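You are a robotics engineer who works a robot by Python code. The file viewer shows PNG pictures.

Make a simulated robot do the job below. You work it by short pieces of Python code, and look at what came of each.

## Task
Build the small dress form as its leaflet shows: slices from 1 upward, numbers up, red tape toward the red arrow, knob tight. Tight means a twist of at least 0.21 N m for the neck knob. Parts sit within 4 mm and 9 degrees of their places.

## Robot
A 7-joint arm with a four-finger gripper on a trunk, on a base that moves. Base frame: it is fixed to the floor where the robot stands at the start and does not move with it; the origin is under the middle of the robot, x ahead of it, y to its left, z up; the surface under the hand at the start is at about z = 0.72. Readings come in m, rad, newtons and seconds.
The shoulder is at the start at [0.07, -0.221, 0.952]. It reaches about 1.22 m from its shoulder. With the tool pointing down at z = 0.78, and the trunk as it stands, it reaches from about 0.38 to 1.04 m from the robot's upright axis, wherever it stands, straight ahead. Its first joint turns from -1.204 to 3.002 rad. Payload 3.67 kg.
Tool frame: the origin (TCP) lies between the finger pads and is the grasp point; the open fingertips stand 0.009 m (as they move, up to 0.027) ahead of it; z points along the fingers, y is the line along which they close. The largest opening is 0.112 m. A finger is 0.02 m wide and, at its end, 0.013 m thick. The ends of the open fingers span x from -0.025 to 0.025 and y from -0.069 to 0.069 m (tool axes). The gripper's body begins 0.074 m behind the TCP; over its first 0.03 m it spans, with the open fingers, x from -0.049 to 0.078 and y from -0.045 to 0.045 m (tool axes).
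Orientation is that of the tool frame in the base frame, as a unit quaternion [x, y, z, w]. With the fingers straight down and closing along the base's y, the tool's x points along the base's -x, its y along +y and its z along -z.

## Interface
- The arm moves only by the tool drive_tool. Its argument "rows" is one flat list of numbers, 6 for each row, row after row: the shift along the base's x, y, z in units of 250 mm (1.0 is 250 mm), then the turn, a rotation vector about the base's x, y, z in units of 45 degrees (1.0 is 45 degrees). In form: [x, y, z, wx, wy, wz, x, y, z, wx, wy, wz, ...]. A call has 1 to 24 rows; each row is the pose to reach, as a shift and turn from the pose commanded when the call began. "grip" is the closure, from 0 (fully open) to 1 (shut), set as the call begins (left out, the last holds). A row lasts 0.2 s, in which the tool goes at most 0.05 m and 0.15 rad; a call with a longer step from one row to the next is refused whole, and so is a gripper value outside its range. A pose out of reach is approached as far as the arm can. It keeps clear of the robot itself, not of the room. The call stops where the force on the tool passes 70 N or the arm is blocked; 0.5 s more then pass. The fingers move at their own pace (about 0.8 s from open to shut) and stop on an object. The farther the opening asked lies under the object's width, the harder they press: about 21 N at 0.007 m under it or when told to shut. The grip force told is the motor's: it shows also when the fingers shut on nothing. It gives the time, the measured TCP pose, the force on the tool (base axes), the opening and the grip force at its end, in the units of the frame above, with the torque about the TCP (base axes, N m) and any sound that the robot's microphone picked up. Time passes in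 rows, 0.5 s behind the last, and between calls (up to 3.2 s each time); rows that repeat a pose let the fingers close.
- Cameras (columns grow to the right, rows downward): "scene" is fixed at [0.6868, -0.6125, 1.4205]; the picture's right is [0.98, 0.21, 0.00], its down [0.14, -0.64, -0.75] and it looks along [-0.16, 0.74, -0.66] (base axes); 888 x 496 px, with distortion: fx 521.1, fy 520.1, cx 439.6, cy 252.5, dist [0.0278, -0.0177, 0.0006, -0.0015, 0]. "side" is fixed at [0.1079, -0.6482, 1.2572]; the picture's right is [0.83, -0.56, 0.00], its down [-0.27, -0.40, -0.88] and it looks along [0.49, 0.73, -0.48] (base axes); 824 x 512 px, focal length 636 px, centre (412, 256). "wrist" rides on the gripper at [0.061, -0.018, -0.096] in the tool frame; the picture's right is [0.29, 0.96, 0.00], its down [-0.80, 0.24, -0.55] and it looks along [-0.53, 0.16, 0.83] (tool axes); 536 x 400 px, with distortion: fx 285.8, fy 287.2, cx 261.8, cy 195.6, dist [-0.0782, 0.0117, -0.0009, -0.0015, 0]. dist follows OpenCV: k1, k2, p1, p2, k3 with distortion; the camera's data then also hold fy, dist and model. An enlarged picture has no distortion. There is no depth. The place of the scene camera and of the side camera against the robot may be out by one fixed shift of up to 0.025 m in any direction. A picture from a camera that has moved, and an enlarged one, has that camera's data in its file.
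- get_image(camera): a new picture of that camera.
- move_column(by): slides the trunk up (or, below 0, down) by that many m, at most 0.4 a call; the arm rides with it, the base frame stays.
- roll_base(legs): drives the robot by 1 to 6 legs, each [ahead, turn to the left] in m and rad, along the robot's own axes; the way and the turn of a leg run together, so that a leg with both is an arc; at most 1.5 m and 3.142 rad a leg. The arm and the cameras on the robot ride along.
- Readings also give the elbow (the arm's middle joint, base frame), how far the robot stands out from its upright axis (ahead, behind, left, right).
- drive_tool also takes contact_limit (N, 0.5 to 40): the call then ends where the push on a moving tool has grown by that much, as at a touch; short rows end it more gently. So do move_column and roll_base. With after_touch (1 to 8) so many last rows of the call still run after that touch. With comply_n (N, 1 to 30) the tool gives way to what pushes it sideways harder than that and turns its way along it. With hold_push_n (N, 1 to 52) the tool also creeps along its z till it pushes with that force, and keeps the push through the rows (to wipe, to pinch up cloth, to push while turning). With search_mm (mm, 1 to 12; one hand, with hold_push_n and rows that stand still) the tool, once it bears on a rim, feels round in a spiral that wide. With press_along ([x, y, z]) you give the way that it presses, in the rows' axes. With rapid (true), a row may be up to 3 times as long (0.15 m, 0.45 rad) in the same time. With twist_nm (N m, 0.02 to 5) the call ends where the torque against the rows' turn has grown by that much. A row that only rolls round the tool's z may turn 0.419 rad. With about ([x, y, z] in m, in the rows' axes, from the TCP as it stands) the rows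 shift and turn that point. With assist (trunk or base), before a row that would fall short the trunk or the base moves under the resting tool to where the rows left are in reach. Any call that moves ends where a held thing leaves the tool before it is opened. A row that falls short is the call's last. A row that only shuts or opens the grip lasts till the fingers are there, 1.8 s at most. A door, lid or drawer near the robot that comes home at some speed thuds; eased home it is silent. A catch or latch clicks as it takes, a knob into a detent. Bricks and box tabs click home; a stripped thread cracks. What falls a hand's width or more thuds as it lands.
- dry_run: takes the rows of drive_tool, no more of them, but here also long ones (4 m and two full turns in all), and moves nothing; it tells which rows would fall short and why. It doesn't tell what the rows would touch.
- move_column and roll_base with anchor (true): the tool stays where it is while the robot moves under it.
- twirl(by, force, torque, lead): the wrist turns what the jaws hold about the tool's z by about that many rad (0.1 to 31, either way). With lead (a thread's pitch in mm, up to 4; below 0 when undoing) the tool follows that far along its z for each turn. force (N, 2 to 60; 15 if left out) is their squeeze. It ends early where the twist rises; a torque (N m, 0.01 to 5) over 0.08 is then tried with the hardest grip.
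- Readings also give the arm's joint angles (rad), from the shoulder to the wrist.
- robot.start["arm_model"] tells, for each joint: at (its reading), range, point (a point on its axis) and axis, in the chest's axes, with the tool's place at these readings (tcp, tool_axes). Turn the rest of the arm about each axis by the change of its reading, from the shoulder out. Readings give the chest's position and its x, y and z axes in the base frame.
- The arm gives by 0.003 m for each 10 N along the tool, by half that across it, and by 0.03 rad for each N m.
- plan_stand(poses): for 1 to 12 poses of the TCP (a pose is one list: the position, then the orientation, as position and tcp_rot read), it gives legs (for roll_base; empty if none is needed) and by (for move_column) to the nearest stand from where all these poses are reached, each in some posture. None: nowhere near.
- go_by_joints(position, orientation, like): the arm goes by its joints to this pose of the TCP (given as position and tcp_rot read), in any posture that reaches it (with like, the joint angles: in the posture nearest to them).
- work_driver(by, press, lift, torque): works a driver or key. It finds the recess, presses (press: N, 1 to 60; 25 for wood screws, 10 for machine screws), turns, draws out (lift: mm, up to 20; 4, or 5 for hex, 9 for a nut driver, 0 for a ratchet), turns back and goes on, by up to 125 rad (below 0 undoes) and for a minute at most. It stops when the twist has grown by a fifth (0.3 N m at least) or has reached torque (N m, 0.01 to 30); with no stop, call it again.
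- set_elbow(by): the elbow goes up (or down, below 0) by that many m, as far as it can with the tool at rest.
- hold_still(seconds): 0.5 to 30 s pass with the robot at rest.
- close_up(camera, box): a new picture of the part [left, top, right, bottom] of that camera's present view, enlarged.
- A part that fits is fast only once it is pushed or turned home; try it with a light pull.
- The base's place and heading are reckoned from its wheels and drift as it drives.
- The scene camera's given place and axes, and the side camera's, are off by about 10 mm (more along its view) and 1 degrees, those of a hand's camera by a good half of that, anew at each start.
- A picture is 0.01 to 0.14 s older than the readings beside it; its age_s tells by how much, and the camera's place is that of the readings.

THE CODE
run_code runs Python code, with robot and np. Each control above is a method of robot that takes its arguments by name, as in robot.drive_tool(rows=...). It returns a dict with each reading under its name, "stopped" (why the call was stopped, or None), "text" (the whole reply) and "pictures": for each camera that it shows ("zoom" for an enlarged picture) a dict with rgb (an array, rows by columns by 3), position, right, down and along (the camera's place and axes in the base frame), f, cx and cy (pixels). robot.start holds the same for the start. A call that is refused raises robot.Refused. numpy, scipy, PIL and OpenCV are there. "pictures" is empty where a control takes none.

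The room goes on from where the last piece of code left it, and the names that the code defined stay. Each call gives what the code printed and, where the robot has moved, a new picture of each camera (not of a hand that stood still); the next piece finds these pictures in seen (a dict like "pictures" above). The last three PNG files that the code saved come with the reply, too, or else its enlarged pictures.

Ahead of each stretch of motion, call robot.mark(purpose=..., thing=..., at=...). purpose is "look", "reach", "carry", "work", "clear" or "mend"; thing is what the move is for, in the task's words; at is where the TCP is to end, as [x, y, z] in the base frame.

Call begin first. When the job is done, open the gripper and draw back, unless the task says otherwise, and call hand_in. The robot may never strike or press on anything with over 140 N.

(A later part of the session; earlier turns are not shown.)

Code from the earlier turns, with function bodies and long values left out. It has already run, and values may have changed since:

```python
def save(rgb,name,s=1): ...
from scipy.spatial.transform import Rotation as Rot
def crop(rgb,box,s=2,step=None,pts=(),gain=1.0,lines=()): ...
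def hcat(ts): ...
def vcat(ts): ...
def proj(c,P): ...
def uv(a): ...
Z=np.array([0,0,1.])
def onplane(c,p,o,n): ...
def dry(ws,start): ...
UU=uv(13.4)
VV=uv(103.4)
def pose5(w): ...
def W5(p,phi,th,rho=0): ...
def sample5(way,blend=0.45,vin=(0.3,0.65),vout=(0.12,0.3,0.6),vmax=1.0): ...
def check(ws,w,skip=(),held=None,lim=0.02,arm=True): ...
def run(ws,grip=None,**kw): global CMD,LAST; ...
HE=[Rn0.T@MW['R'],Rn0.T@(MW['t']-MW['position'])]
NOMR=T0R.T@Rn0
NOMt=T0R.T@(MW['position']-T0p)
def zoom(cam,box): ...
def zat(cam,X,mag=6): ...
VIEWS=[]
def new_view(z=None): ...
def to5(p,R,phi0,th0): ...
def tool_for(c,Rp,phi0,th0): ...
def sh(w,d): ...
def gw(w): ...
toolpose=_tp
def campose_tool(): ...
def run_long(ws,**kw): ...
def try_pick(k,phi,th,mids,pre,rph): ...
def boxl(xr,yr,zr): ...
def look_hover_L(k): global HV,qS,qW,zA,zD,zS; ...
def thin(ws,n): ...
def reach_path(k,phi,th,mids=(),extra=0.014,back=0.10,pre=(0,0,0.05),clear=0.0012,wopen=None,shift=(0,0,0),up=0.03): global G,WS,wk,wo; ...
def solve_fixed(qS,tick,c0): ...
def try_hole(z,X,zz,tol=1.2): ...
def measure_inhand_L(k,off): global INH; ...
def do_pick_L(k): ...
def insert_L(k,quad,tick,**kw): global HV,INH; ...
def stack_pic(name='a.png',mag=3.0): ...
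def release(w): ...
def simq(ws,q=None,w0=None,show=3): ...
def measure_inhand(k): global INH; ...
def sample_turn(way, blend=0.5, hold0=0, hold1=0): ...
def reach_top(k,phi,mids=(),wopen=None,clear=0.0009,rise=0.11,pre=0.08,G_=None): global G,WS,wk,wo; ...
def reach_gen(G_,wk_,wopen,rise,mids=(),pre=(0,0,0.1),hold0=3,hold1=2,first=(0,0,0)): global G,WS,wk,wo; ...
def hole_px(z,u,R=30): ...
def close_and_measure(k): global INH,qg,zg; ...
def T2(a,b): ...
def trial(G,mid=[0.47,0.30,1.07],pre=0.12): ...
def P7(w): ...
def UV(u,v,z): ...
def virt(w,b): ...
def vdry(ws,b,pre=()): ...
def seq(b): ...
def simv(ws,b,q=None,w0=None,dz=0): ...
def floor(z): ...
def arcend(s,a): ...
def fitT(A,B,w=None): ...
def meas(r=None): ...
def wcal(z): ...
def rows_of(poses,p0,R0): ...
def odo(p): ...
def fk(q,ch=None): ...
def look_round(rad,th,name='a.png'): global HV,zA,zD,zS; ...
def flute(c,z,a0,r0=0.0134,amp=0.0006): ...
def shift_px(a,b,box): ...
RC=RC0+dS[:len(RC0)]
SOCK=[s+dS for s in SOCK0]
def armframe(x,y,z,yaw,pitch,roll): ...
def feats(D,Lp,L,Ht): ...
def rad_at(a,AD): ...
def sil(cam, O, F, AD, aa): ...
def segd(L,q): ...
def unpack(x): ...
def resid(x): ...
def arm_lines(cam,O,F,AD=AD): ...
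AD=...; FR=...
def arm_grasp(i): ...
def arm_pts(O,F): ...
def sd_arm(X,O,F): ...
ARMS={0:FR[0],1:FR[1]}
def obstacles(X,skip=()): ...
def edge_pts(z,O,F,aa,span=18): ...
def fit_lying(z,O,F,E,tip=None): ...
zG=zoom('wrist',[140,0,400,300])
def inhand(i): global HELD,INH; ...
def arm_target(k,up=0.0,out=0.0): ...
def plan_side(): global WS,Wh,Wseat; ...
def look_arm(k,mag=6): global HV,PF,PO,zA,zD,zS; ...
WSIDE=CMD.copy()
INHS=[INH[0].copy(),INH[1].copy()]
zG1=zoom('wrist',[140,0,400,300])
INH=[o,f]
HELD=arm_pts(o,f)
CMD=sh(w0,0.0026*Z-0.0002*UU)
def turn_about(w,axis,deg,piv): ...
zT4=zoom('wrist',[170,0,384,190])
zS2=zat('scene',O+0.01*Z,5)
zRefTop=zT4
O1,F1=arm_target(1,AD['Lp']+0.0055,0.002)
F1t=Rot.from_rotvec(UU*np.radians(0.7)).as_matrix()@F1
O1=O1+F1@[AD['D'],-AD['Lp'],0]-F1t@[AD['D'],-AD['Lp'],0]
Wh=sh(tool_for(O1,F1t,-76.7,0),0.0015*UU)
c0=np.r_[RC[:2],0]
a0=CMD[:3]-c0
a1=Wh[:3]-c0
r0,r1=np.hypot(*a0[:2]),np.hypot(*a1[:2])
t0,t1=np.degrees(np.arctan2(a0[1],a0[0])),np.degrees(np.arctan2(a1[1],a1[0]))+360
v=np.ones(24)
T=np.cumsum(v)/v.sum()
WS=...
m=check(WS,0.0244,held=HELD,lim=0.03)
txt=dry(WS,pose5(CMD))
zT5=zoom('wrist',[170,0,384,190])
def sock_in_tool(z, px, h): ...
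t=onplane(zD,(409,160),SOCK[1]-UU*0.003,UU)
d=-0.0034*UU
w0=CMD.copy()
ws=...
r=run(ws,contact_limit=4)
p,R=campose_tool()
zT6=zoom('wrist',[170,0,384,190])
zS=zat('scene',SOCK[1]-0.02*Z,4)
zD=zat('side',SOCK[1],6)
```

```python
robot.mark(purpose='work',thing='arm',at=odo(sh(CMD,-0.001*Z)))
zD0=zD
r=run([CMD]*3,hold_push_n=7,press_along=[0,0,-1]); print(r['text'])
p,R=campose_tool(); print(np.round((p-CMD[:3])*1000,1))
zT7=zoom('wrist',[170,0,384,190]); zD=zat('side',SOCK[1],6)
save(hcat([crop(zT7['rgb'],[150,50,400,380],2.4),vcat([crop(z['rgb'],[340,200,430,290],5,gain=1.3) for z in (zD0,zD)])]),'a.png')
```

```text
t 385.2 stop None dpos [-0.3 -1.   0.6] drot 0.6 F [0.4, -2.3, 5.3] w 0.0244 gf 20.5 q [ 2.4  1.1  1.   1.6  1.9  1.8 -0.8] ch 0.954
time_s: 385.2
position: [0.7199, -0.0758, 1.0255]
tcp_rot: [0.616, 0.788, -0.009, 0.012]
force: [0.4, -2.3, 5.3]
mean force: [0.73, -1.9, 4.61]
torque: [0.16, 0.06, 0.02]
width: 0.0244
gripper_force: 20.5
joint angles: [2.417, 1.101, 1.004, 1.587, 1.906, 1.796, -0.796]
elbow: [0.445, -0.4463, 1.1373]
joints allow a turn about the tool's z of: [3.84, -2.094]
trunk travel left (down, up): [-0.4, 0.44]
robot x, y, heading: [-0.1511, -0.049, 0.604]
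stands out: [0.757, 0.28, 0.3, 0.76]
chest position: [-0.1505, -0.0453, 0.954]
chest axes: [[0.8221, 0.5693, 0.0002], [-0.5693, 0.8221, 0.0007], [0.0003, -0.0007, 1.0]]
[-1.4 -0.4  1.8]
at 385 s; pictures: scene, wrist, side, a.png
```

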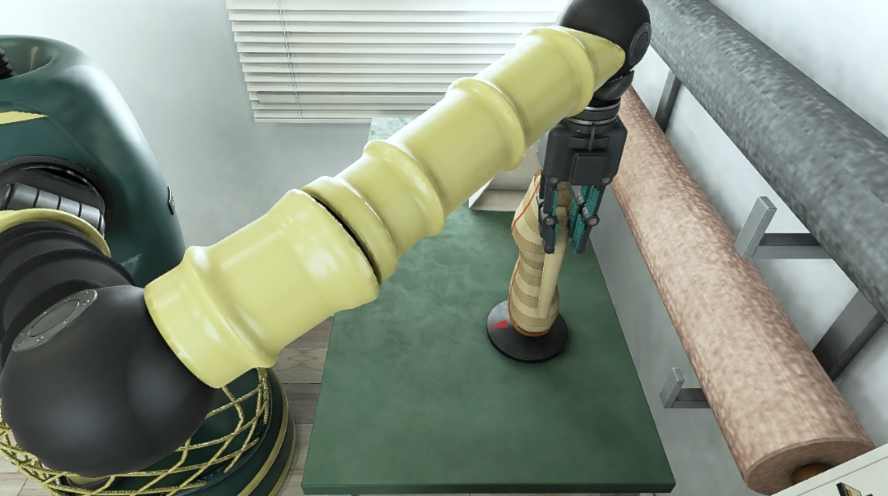

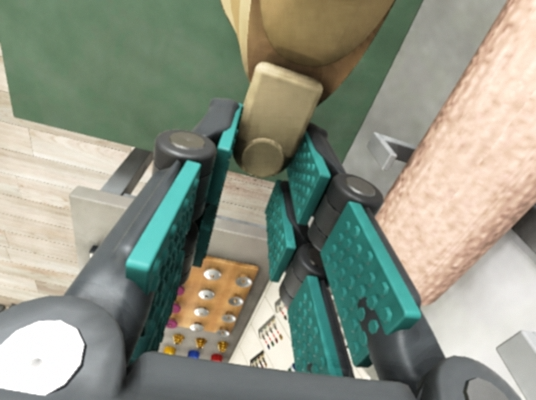

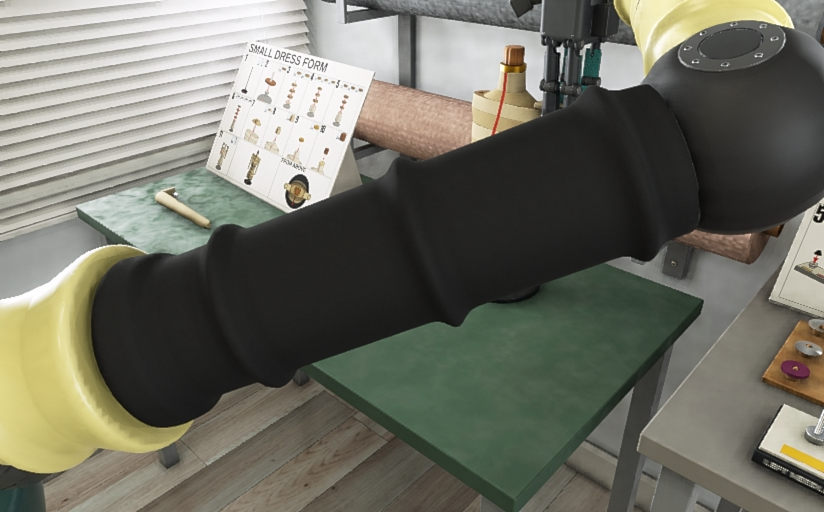

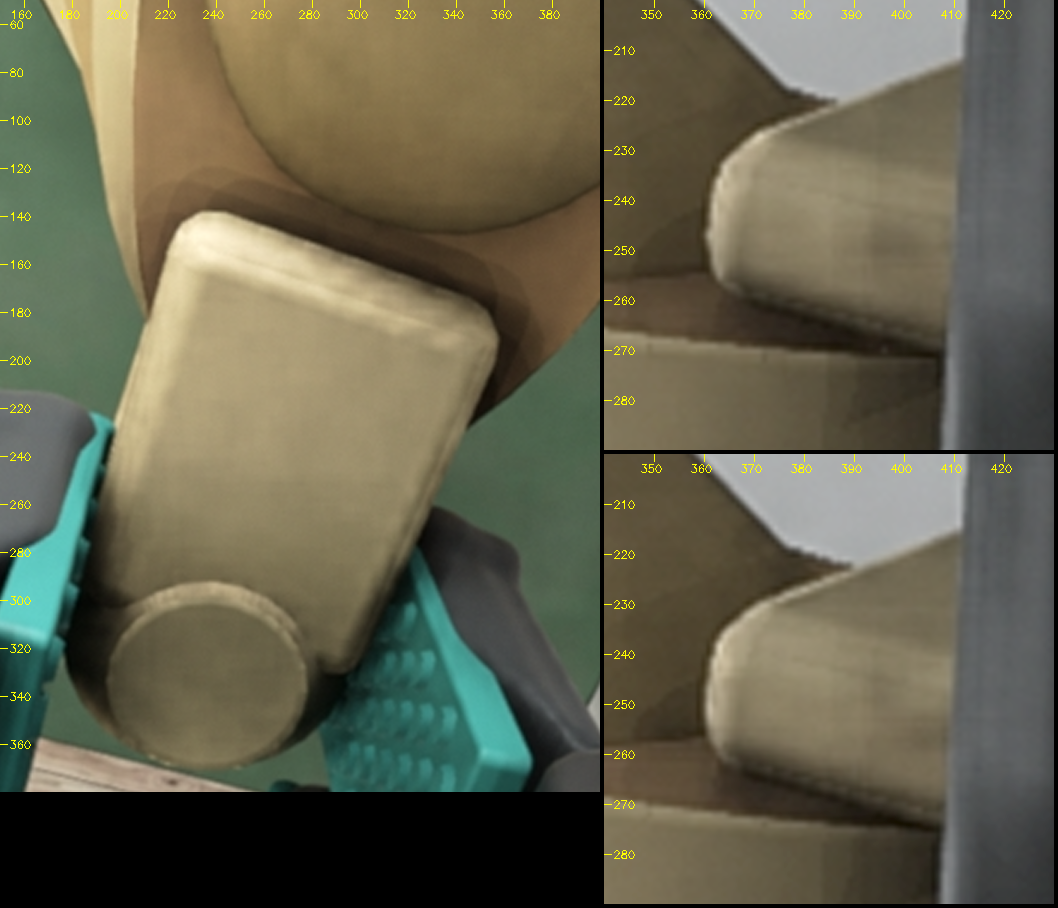

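```python
CMD[2]-=0.0018; wo=0.038
robot.mark(purpose='clear',thing='arm',at=odo(CMD))
r=run([CMD],grip=gw(wo)); assert r['width']>0.034
ARMS[1]=arm_target(1)
G=arm_grasp(0); Pre=sh(G,[0,0,0.05]); print(G)
way=[CMD,sh(CMD,[0,0,0.075]),W5(UV(0.58,-0.12,1.12),0,0),W5([0.385,0.42,0.98],0,0),Pre]
WS=sample_turn(way,blend=[(0.55,0.4),(0.5,0.4),(0.6,0.7)],hold0=2,hold1=2)
m=check(list(WS)+[G],wo,lim=0.05); txt=dry(list(WS)+[G],pose5(CMD)); print(txt[:200]); print(np.round(WS[:6],3))
zT7=zoom('wrist',[170,0,384,190]); zS=zat('scene',SOCK[1]-0.07*Z,3)
save(hcat([crop(zT7['rgb'],[150,50,400,380],2.4),crop(zS['rgb'],[300,0,600,496],1.6,gain=1.3)]),'a.png')
```

```text
t 386.7 stop None dpos [ 0.2 -0.9  2.1] drot 0.8 F [-0.2, -1.2, -0.8] w 0.0384 gf 0.1 q [ 2.4  1.1  1.   1.6  1.9  1.8 -0.8] ch 0.954
[  0.3632   0.4924   0.7484 -76.9767   0.       0.    ]
rows 22 | stack K 1mm(finger@3.8), table 1mm(finger@22.0), arm1 5mm(finger@0.8), arm0 9mm(finger@22.0), stack 13 10mm(finger@0.2), stack 12 11mm(finger@0.2), rod 16mm(finger@3.8), stack W 18mm(finger@3.5), stack S 26mm(finger@1.5), stack N 26mm(finger@3.2), stack 11 28mm(finger@0.2), stack 10 46mm(finger@0.2) | q [2.01 0.11 1.03 1.56 2.06 1.13 0.02]
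every row is in reach
[[  0.719  -0.088   1.04  -76.7    -2.3     0.004]
 [  0.717  -0.086   1.072 -76.7    -2.3     0.004]
 [  0.69   -0.064   1.101 -76.709  -2.227   0.004]
 [  0.655  -0.034   1.109 -76.726  -2.08    0.004]
 [  0.622  -0.001   1.11  -76.744  -1.933   0.003]
 [  0.593   0.036   1.105 -76.762  -1.786   0.003]]
at 387 s; pictures: scene, wrist, side, a.png
```

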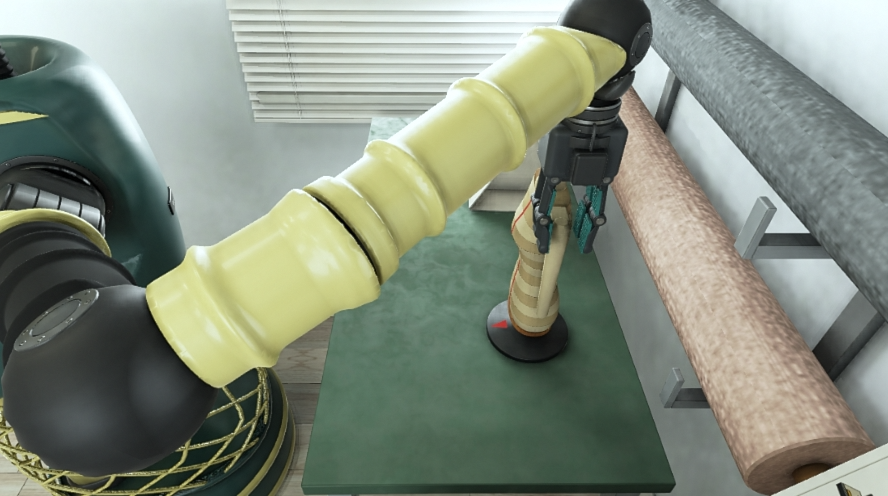

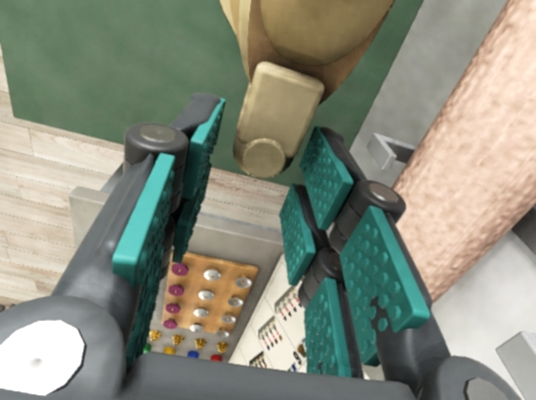

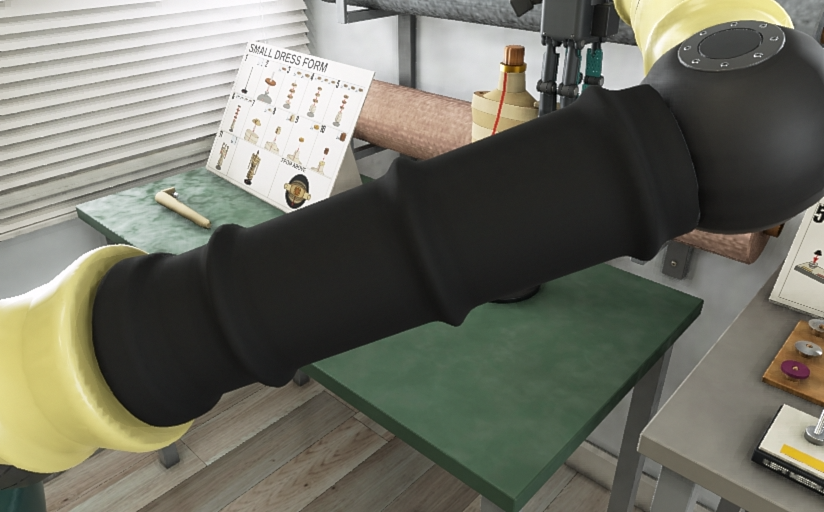

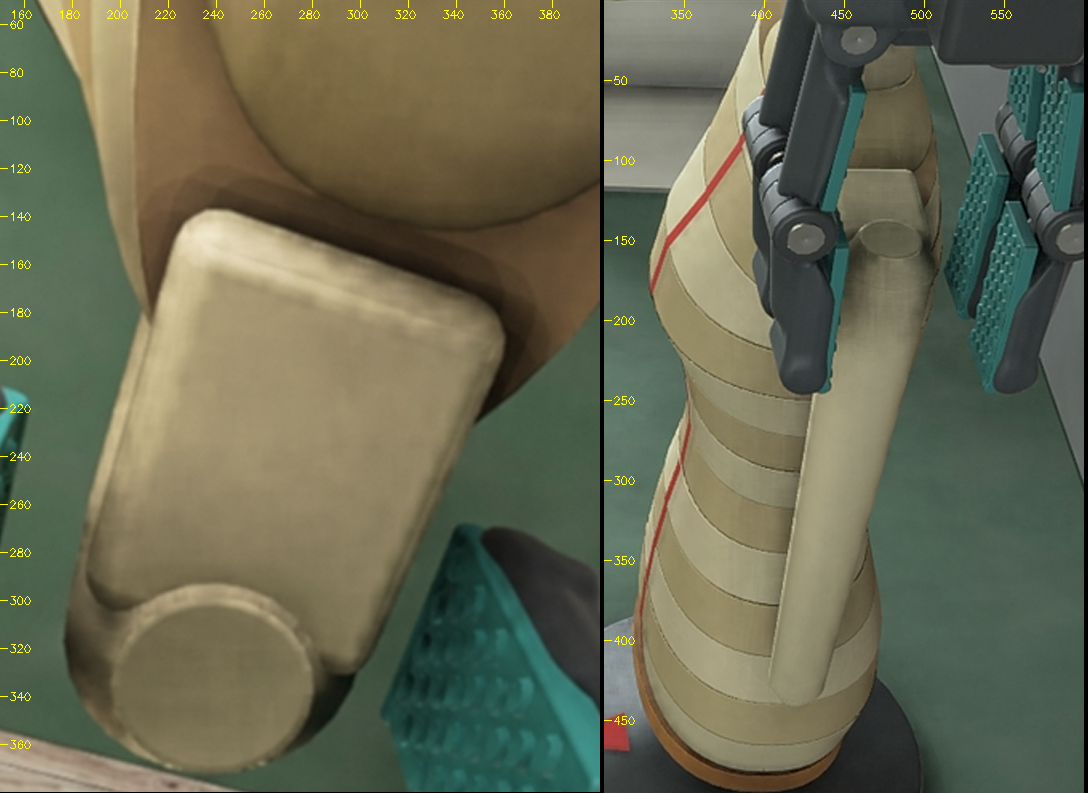

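```python
way=[CMD,sh(CMD,[0,0,0.08]),W5(UV(0.55,-0.19,1.125),0,0),W5([0.385,0.42,0.98],0,0),Pre]
WS=sample_turn(way,blend=[(0.55,0.35),(0.6,0.4),(0.6,0.7)],hold0=2,hold1=2)
m=check(WS,wo,lim=0.05,skip=('arm1',)); txt=dry(list(WS)+[G],pose5(CMD)); print(txt[:200]); print(np.round(WS[:6],3))
assert m>0.009 and txt.startswith('every')
robot.mark(purpose='reach',thing='arm',at=odo(G))
r=run_long(WS)
vA=new_view(); p,R=toolpose(VIEWS[vA]); print(np.round((p-CMD[:3])*1000,1),np.round(to5(p,R,CMD[3],0)[3:]-CMD[3:],2),np.round(to5(*meas(),CMD[3],0)[3:]-CMD[3:],2))
zP2=zoom('wrist',[170,0,370,220])
E=edge_pts(zP2,*FR[0],np.linspace(-0.06,-0.16,14))
O1,F1=fit_lying(zP2,*FR[0],E)
O1=O1-F1[:,1]*((O1-FR[0][0])@F1[:,1])
save(crop(zP2['rgb'],[100,0,440,400],2.4,lines=arm_lines(zP2,O1,F1),pts=[q for k,q in E],gain=1.3),'a.png')
```

```text
rows 22 | stack 13 10mm(finger@0.2), stack 12 11mm(finger@0.2), stack S 26mm(finger@0.2), stack 11 28mm(finger@0.2), stack K 31mm(finger@3.8), stack W 35mm(finger@3.5), arm0 35mm(finger@22.0), stack N 42mm(finger@3.5), rod 42mm(finger@3.5), stack 10 46mm(finger@0.2) | q [2.06 0.12 1.06 1.55 2.1  1.19 0.  ]
every row is in reach
[[  0.719  -0.088   1.039 -76.7    -2.3     0.004]
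 [  0.718  -0.088   1.071 -76.7    -2.3     0.004]
 [  0.691  -0.082   1.105 -76.708  -2.231   0.004]
 [  0.647  -0.071   1.114 -76.725  -2.093   0.004]
 [  0.609  -0.045   1.113 -76.741  -1.955   0.003]
 [  0.579  -0.012   1.107 -76.758  -1.817   0.003]]
t 391.5 stop None dpos [-2.6  1.3 -0.3] drot 0.3 F [0.0, -0.3, 0.0] w 0.0384 gf 0.1 q [ 2.1  0.1  1.1  1.6  2.1  1.2 -0. ] ch 0.954
[-2.3  0.  -0.8] [-0.21 -0.12 -0.22] [-0.19  0.02 -0.16]
fit [ -0.59   0.1  -14.45] [ -1.4  -1.3  -0.9  -1.1  -0.4  -0.3  -0.4  -0.3  -0.4  -0.5  -0.3  -0.4   0.   -0.3   1.1   1.3   0.7   0.9   0.9   0.6   0.8   0.2   0.2   0.4   0.1   0.3
   0.3   0.  -14.4]
at 391 s; pictures: scene, wrist, side, a.png
```

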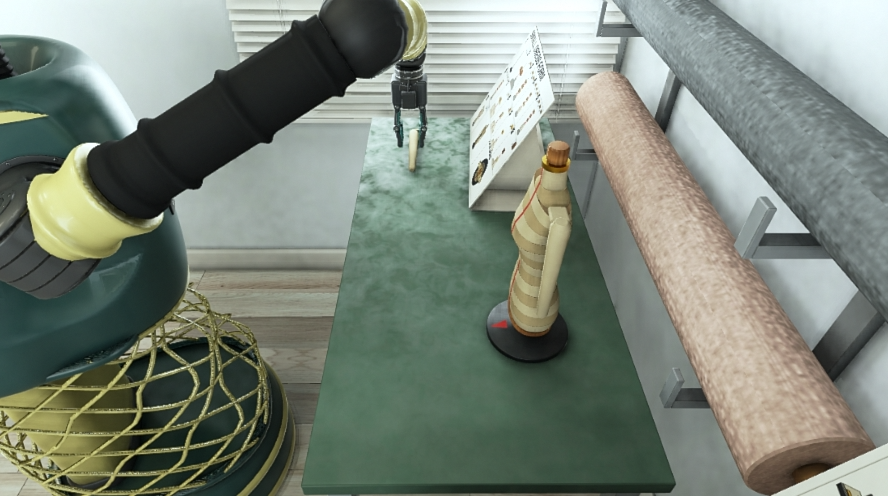

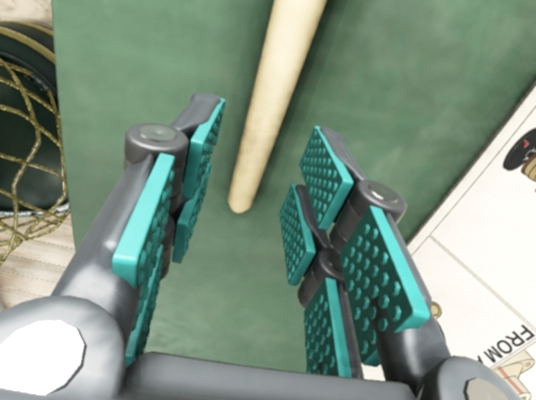

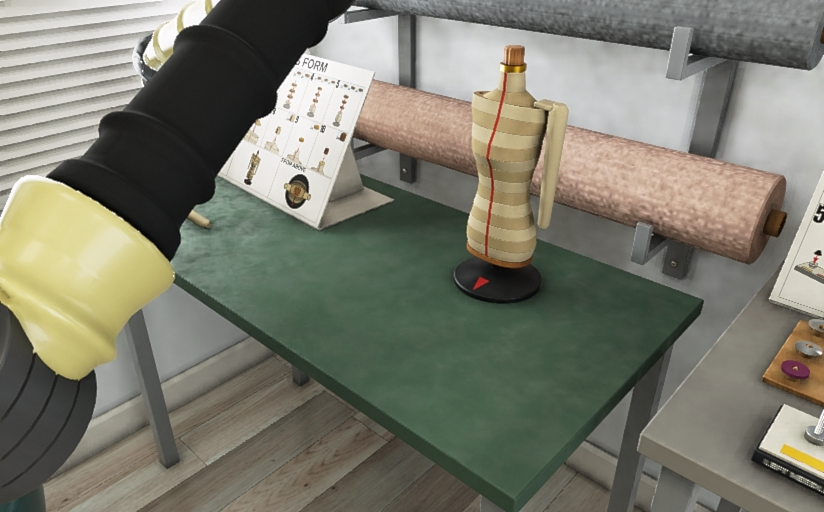

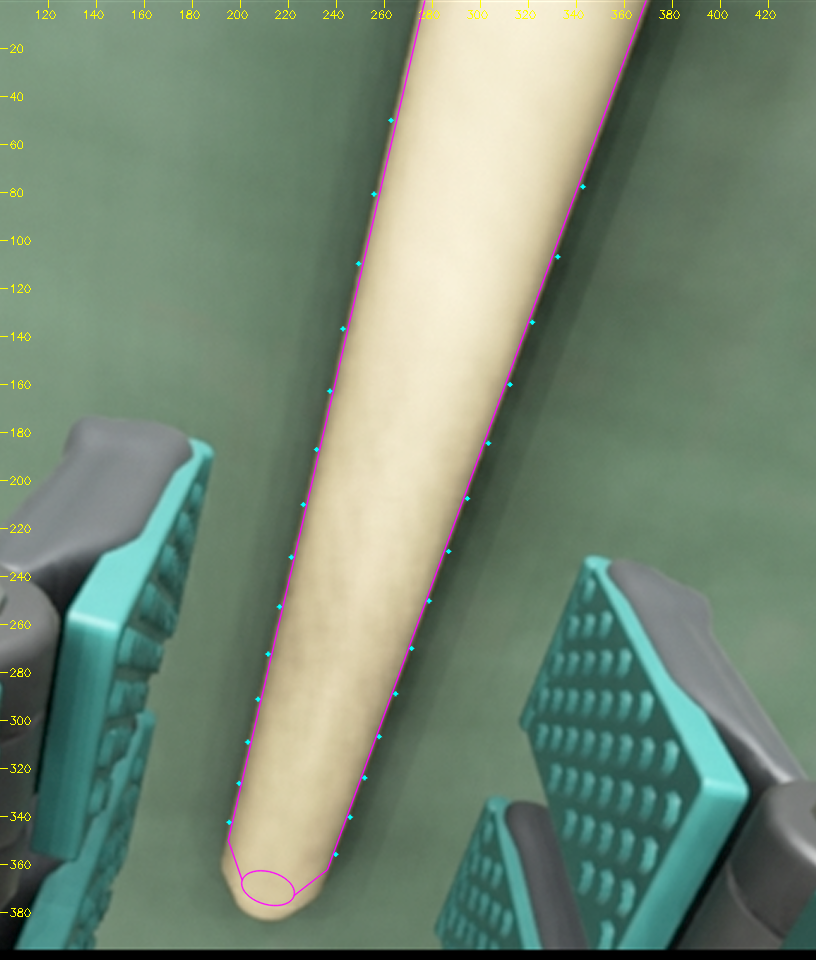

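```python
O1=O1-F1[:,1]*0.001; FR[0]=(O1,F1); ARMS[0]=FR[0]
G=arm_grasp(0); G[:3]-=(p-CMD[:3])*[1,1,0.6]; G[3]+=0.15; print(G)
r=run(sample5([CMD,G],vin=(0.3,0.6),vout=(0.1,0.3)))
r=run([G],grip=gw(0.008))
vG=new_view(); p,R=toolpose(VIEWS[vG]); print(np.round((p-CMD[:3])*1000,1),np.round(to5(p,R,CMD[3],0)[3:]-CMD[3:],2))
zG0=zoom('wrist',[140,0,400,300])
save(hcat([crop(z['rgb'],[150,0,400,400],2.4,gain=1.3,lines=[proj(zG0,L) for L in []]) for z in (zG,zG1,zG0)]),'a.png')
inhand(0); print(np.round(INHS[0]*1000,1)); print(np.round(INHS[1],3))
```

```text
[  0.3653   0.4912   0.7489 -76.7222   0.       0.    ]
t 392.5 stop None dpos [-1.2  1.3 -1.1] drot 0.1 F [0.0, 0.4, -0.1] w 0.0384 gf 0.0 q [2.  0.1 1.  1.6 2.1 1.1 0. ] ch 0.954
t 393.1 stop None dpos [-1.2  1.3 -1.1] drot 0.1 F [0.8, -0.7, -0.3] w 0.0202 gf 20.6 q [2.  0.1 1.  1.6 2.1 1.1 0. ] ch 0.954
[-1.1  0.6 -1.3] [ 0.12 -0.05 -0.15]
[114.7   0.4  14.7]
[[-0.005  1.    -0.026]
 [ 1.     0.005 -0.005]
 [-0.005 -0.026 -1.   ]]
[114.4  -0.3  16.3]
[[ 0.003  1.    -0.024]
 [ 1.    -0.003 -0.003]
 [-0.003 -0.024 -1.   ]]
at 393 s; pictures: scene, wrist, side, a.png
```

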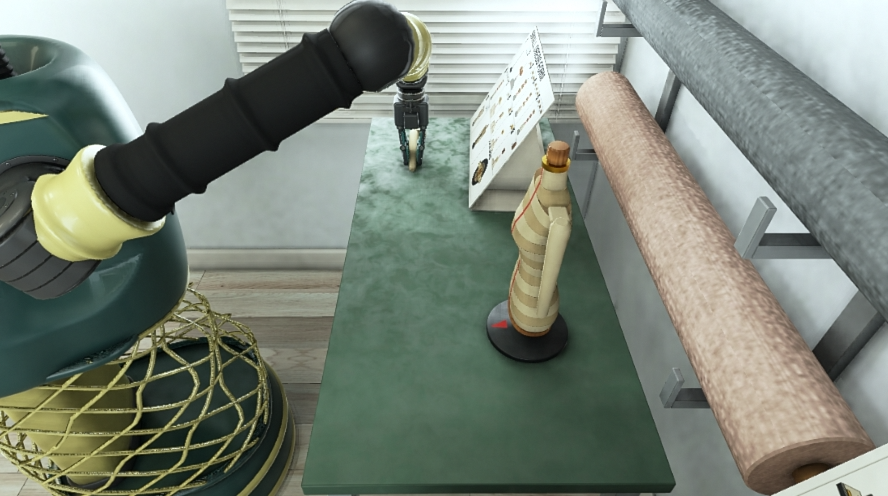

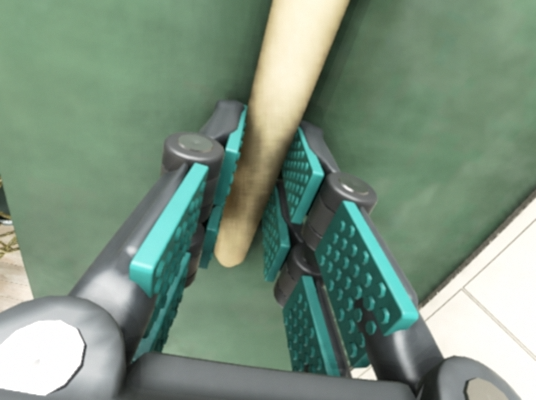

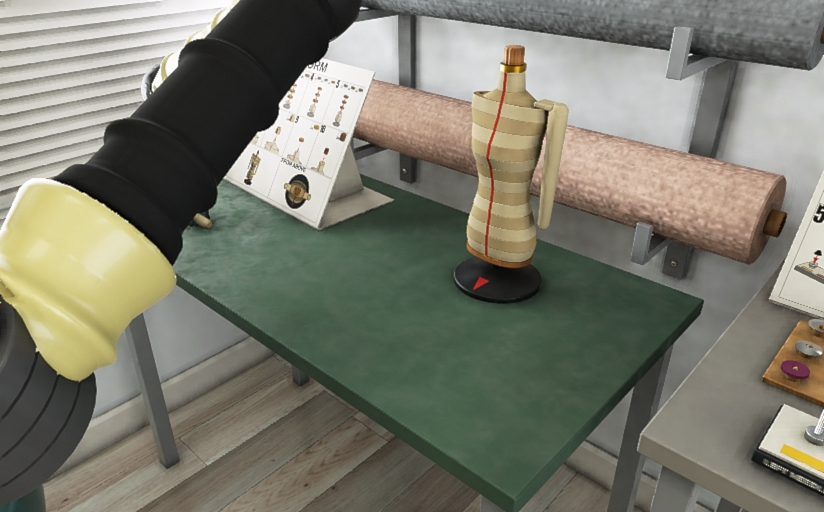

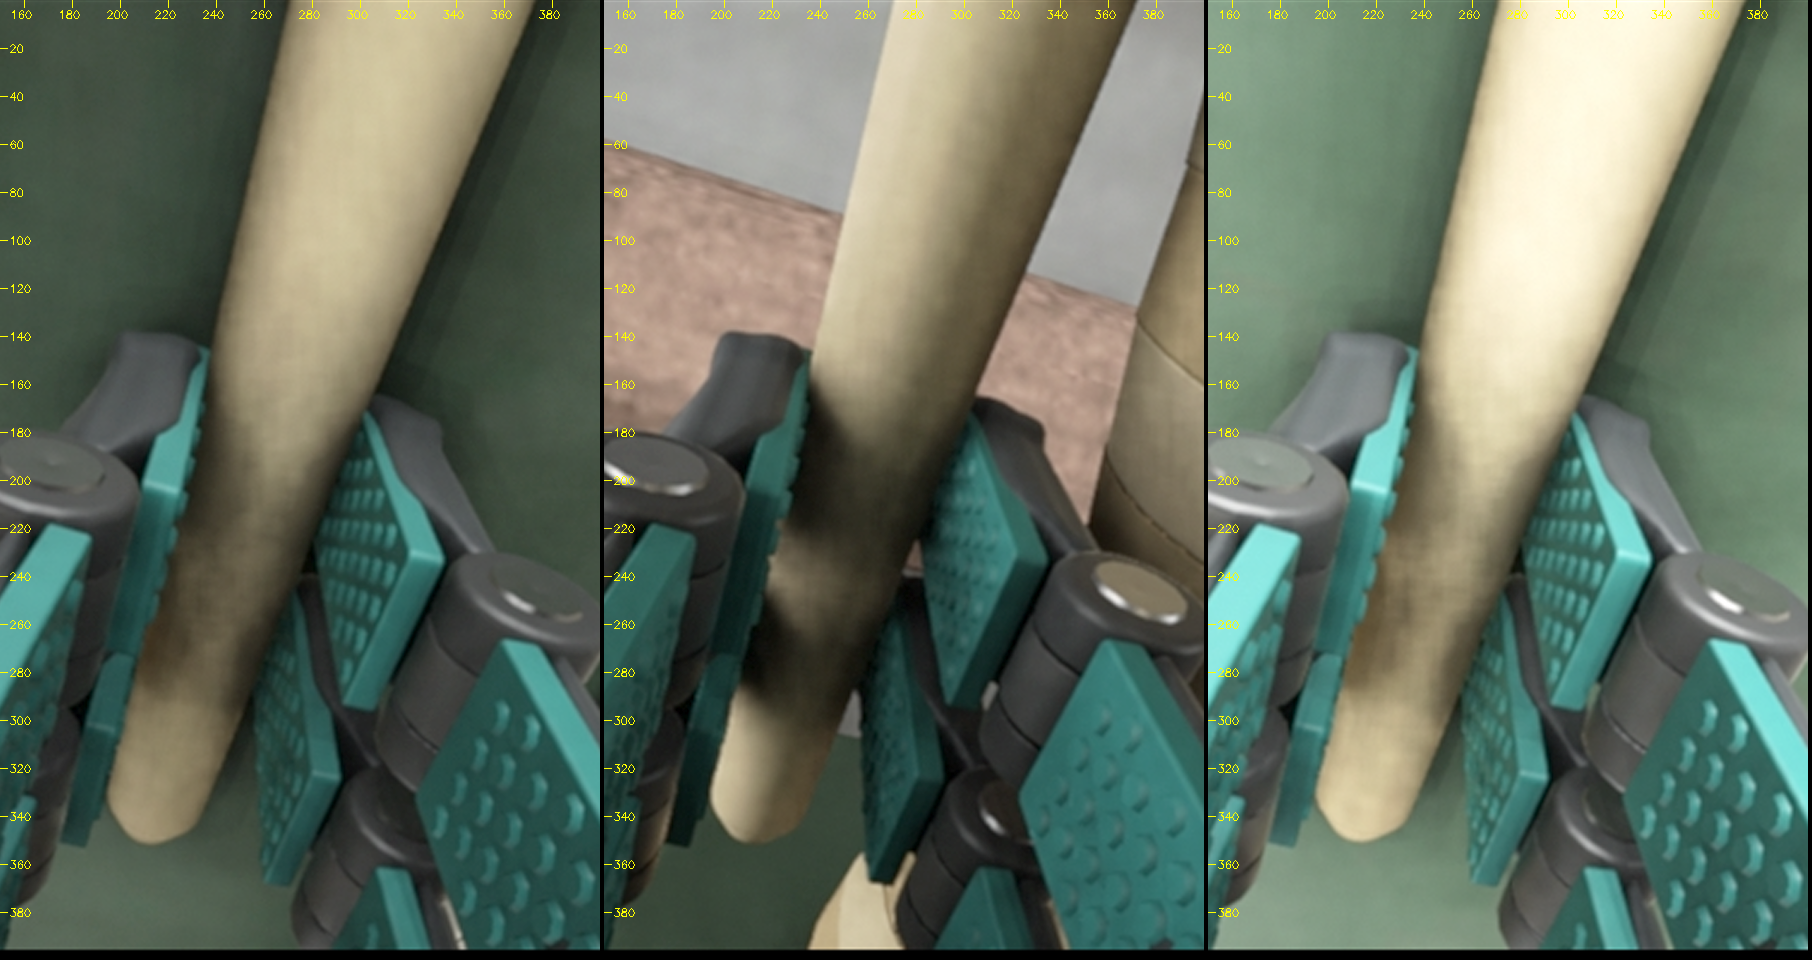

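```python
INH=[INHS[0]+[0.0007,0,0],INHS[1].copy()]; HELD=arm_pts(*INH); ARMS.pop(0,None)
Wseat=sh(WSIDE,[0.0010,-0.0005,0.0011]); Wh=sh(Wseat,0.0228*Z+0.0045*VV)
way=[CMD,sh(CMD,[0,0,0.08]),W5(UV(0.49,0.16,0.92),0,0),sh(Wh,0.07*VV-0.02*UU+0.006*Z),Wh]
WS=sample_turn(way,blend=[(0.5,0.3),0.5,(0.5,0.6)],hold0=2,hold1=2)
m=check(WS,0.0204,held=HELD,lim=0.03,skip=('table',)); txt=dry(list(WS)+[Wseat],pose5(CMD)); print(txt[:200])
assert m>0.003 and txt.startswith('every')
robot.mark(purpose='carry',thing='arm',at=odo(Wseat))
r=run_long(WS)
look_arm(0)
```

```text
rows 21 | stack 10 7mm(finger@21.0), stack 13 8mm(held@21.0), stack 12 8mm(held@21.0), stack 9 9mm(finger@21.0), stack S 10mm(held@21.0), stack 11 11mm(knuckle@21.0), stack 8 13mm(finger@21.0), stack 7 17mm(finger@21.0), stack 6 21mm(finger@21.0), stack 5 28mm(held@21.0), stack 4 29mm(held@21.0) | q [2.27 1.02 0.68 2.31 0.07 1.47 2.  ]
every row is in reach
t 397.6 stop None dpos [-1.4  0.7  0.3] drot 0.3 F [1.1, 0.2, -0.1] w 0.0202 gf 20.8 q [2.4 1.  0.6 2.3 0.1 1.5 2.1] ch 0.954
cam-cmd [-0.7  0.5  0.6] [ 0.03 -0.13 -0.13] peg-socket uvz [1.1 4.6 8.4]
at 398 s; pictures: scene, wrist, side, a.png
```

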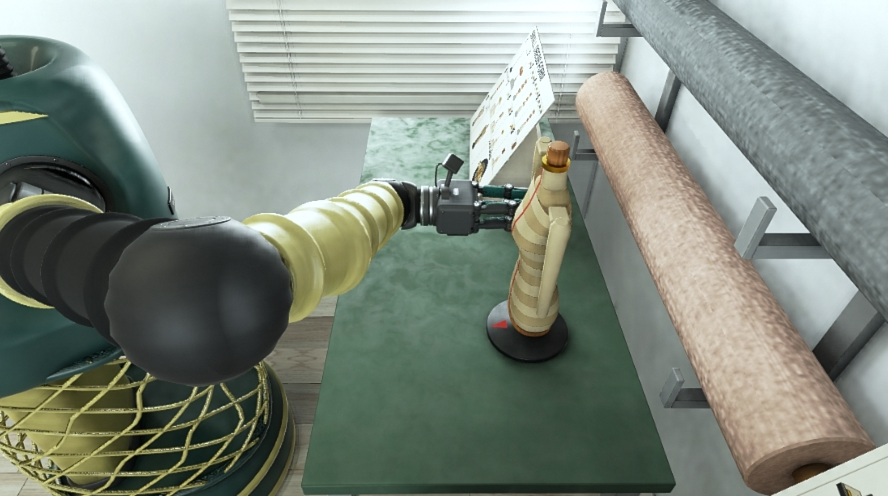

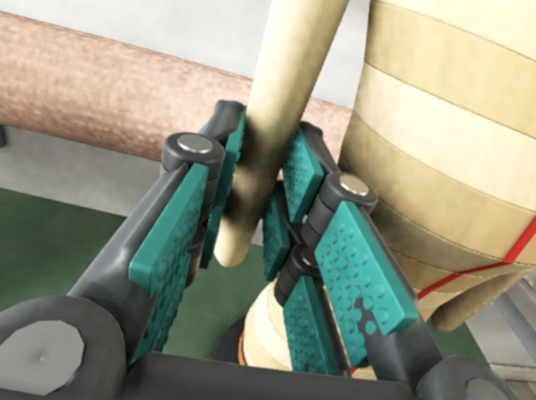

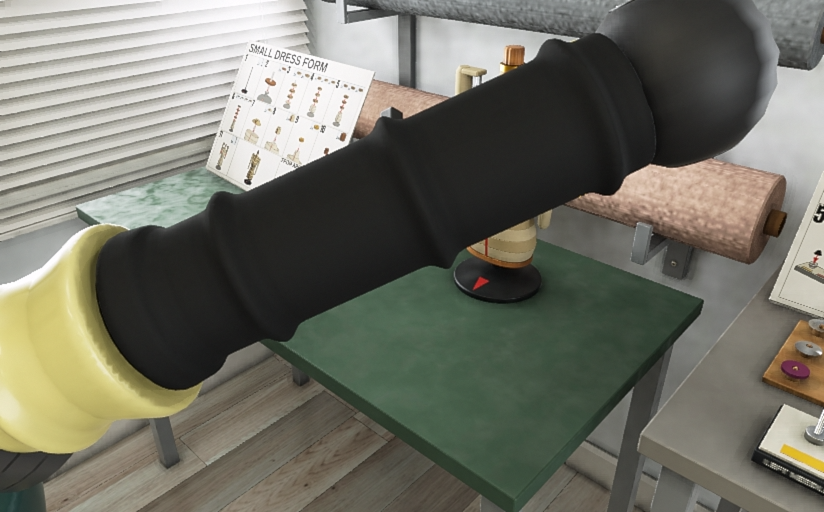

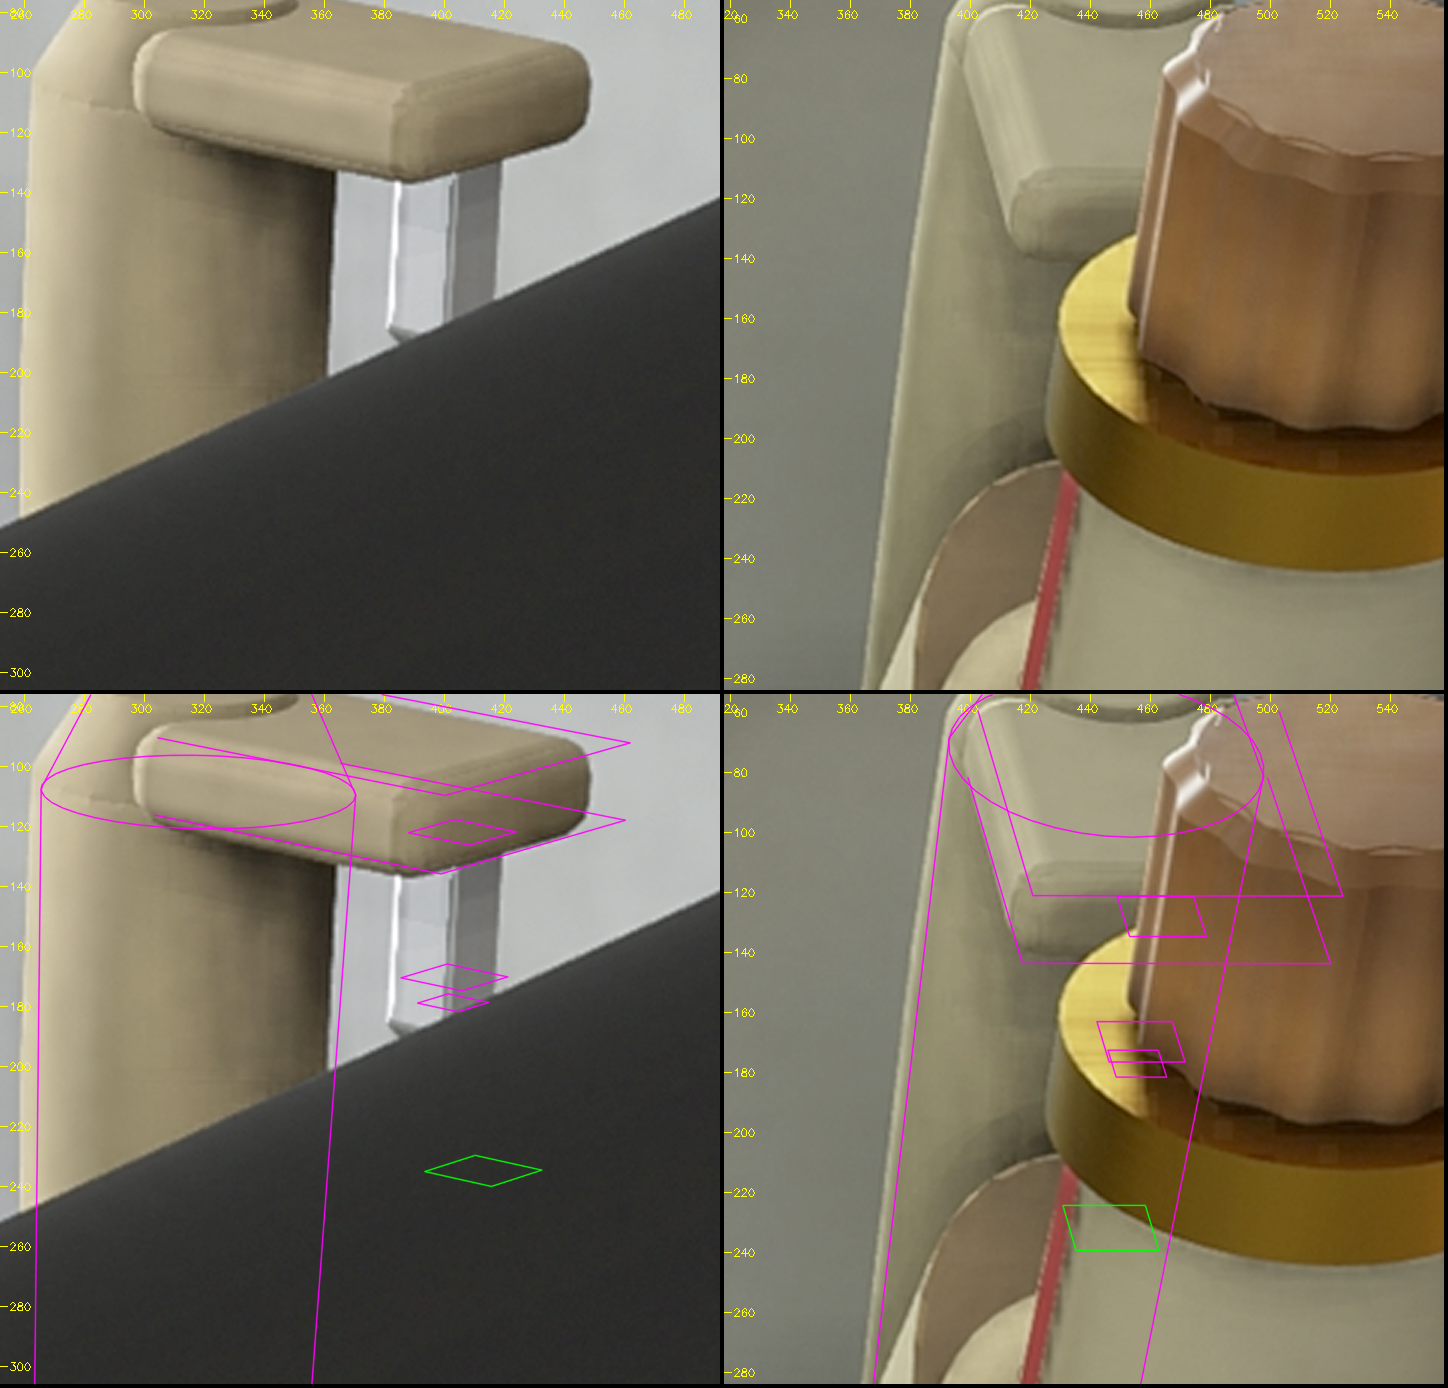

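```python
d=-0.0001*UU-0.0048*VV; w0=CMD.copy()
ws=[sh(w0,0.5*d-0.001*Z),sh(w0,0.95*d-0.003*Z)]+[sh(w0,d-s*Z) for s in (0.005,0.0068,0.0083,0.0098,0.012,0.015,0.018,0.0205,0.0223,0.0235,0.0243,0.0249)]
r=run(ws,contact_limit=4.5); print(r['text'])
look_arm(0)
```

```text
t 400.6 stop None dpos [-0.9  1.   0.6] drot 0.2 F [0.7, -1.3, 3.6] w 0.0202 gf 21.1 q [2.3 1.  0.6 2.3 0.1 1.5 2.1] ch 0.954
time_s: 400.6
position: [0.6637, 0.085, 0.8969]
tcp_rot: [0.71, 0.085, 0.694, -0.086]
force: [0.7, -1.3, 3.6]
torque: [0.07, -0.05, 0.01]
width: 0.0202
gripper_force: 21.1
joint angles: [2.309, 0.963, 0.564, 2.309, 0.051, 1.484, 2.103]
elbow: [0.4788, -0.3848, 1.1447]
joints allow a turn about the tool's z of: [1.222, -3.142]
trunk travel left (down, up): [-0.402, 0.438]
robot x, y, heading: [-0.1511, -0.049, 0.604]
stands out: [0.777, 0.28, 0.3, 0.733]
chest position: [-0.1505, -0.045, 0.954]
chest axes: [[0.8221, 0.5694, 0.0], [-0.5694, 0.8221, 0.0005], [0.0003, -0.0004, 1.0]]
cam-cmd [0.3 1.  0.2] [-0.18 -0.01 -0.17] peg-socket uvz [  1.9  -0.  -16.9]
at 401 s; pictures: scene, wrist, side, a.png
```

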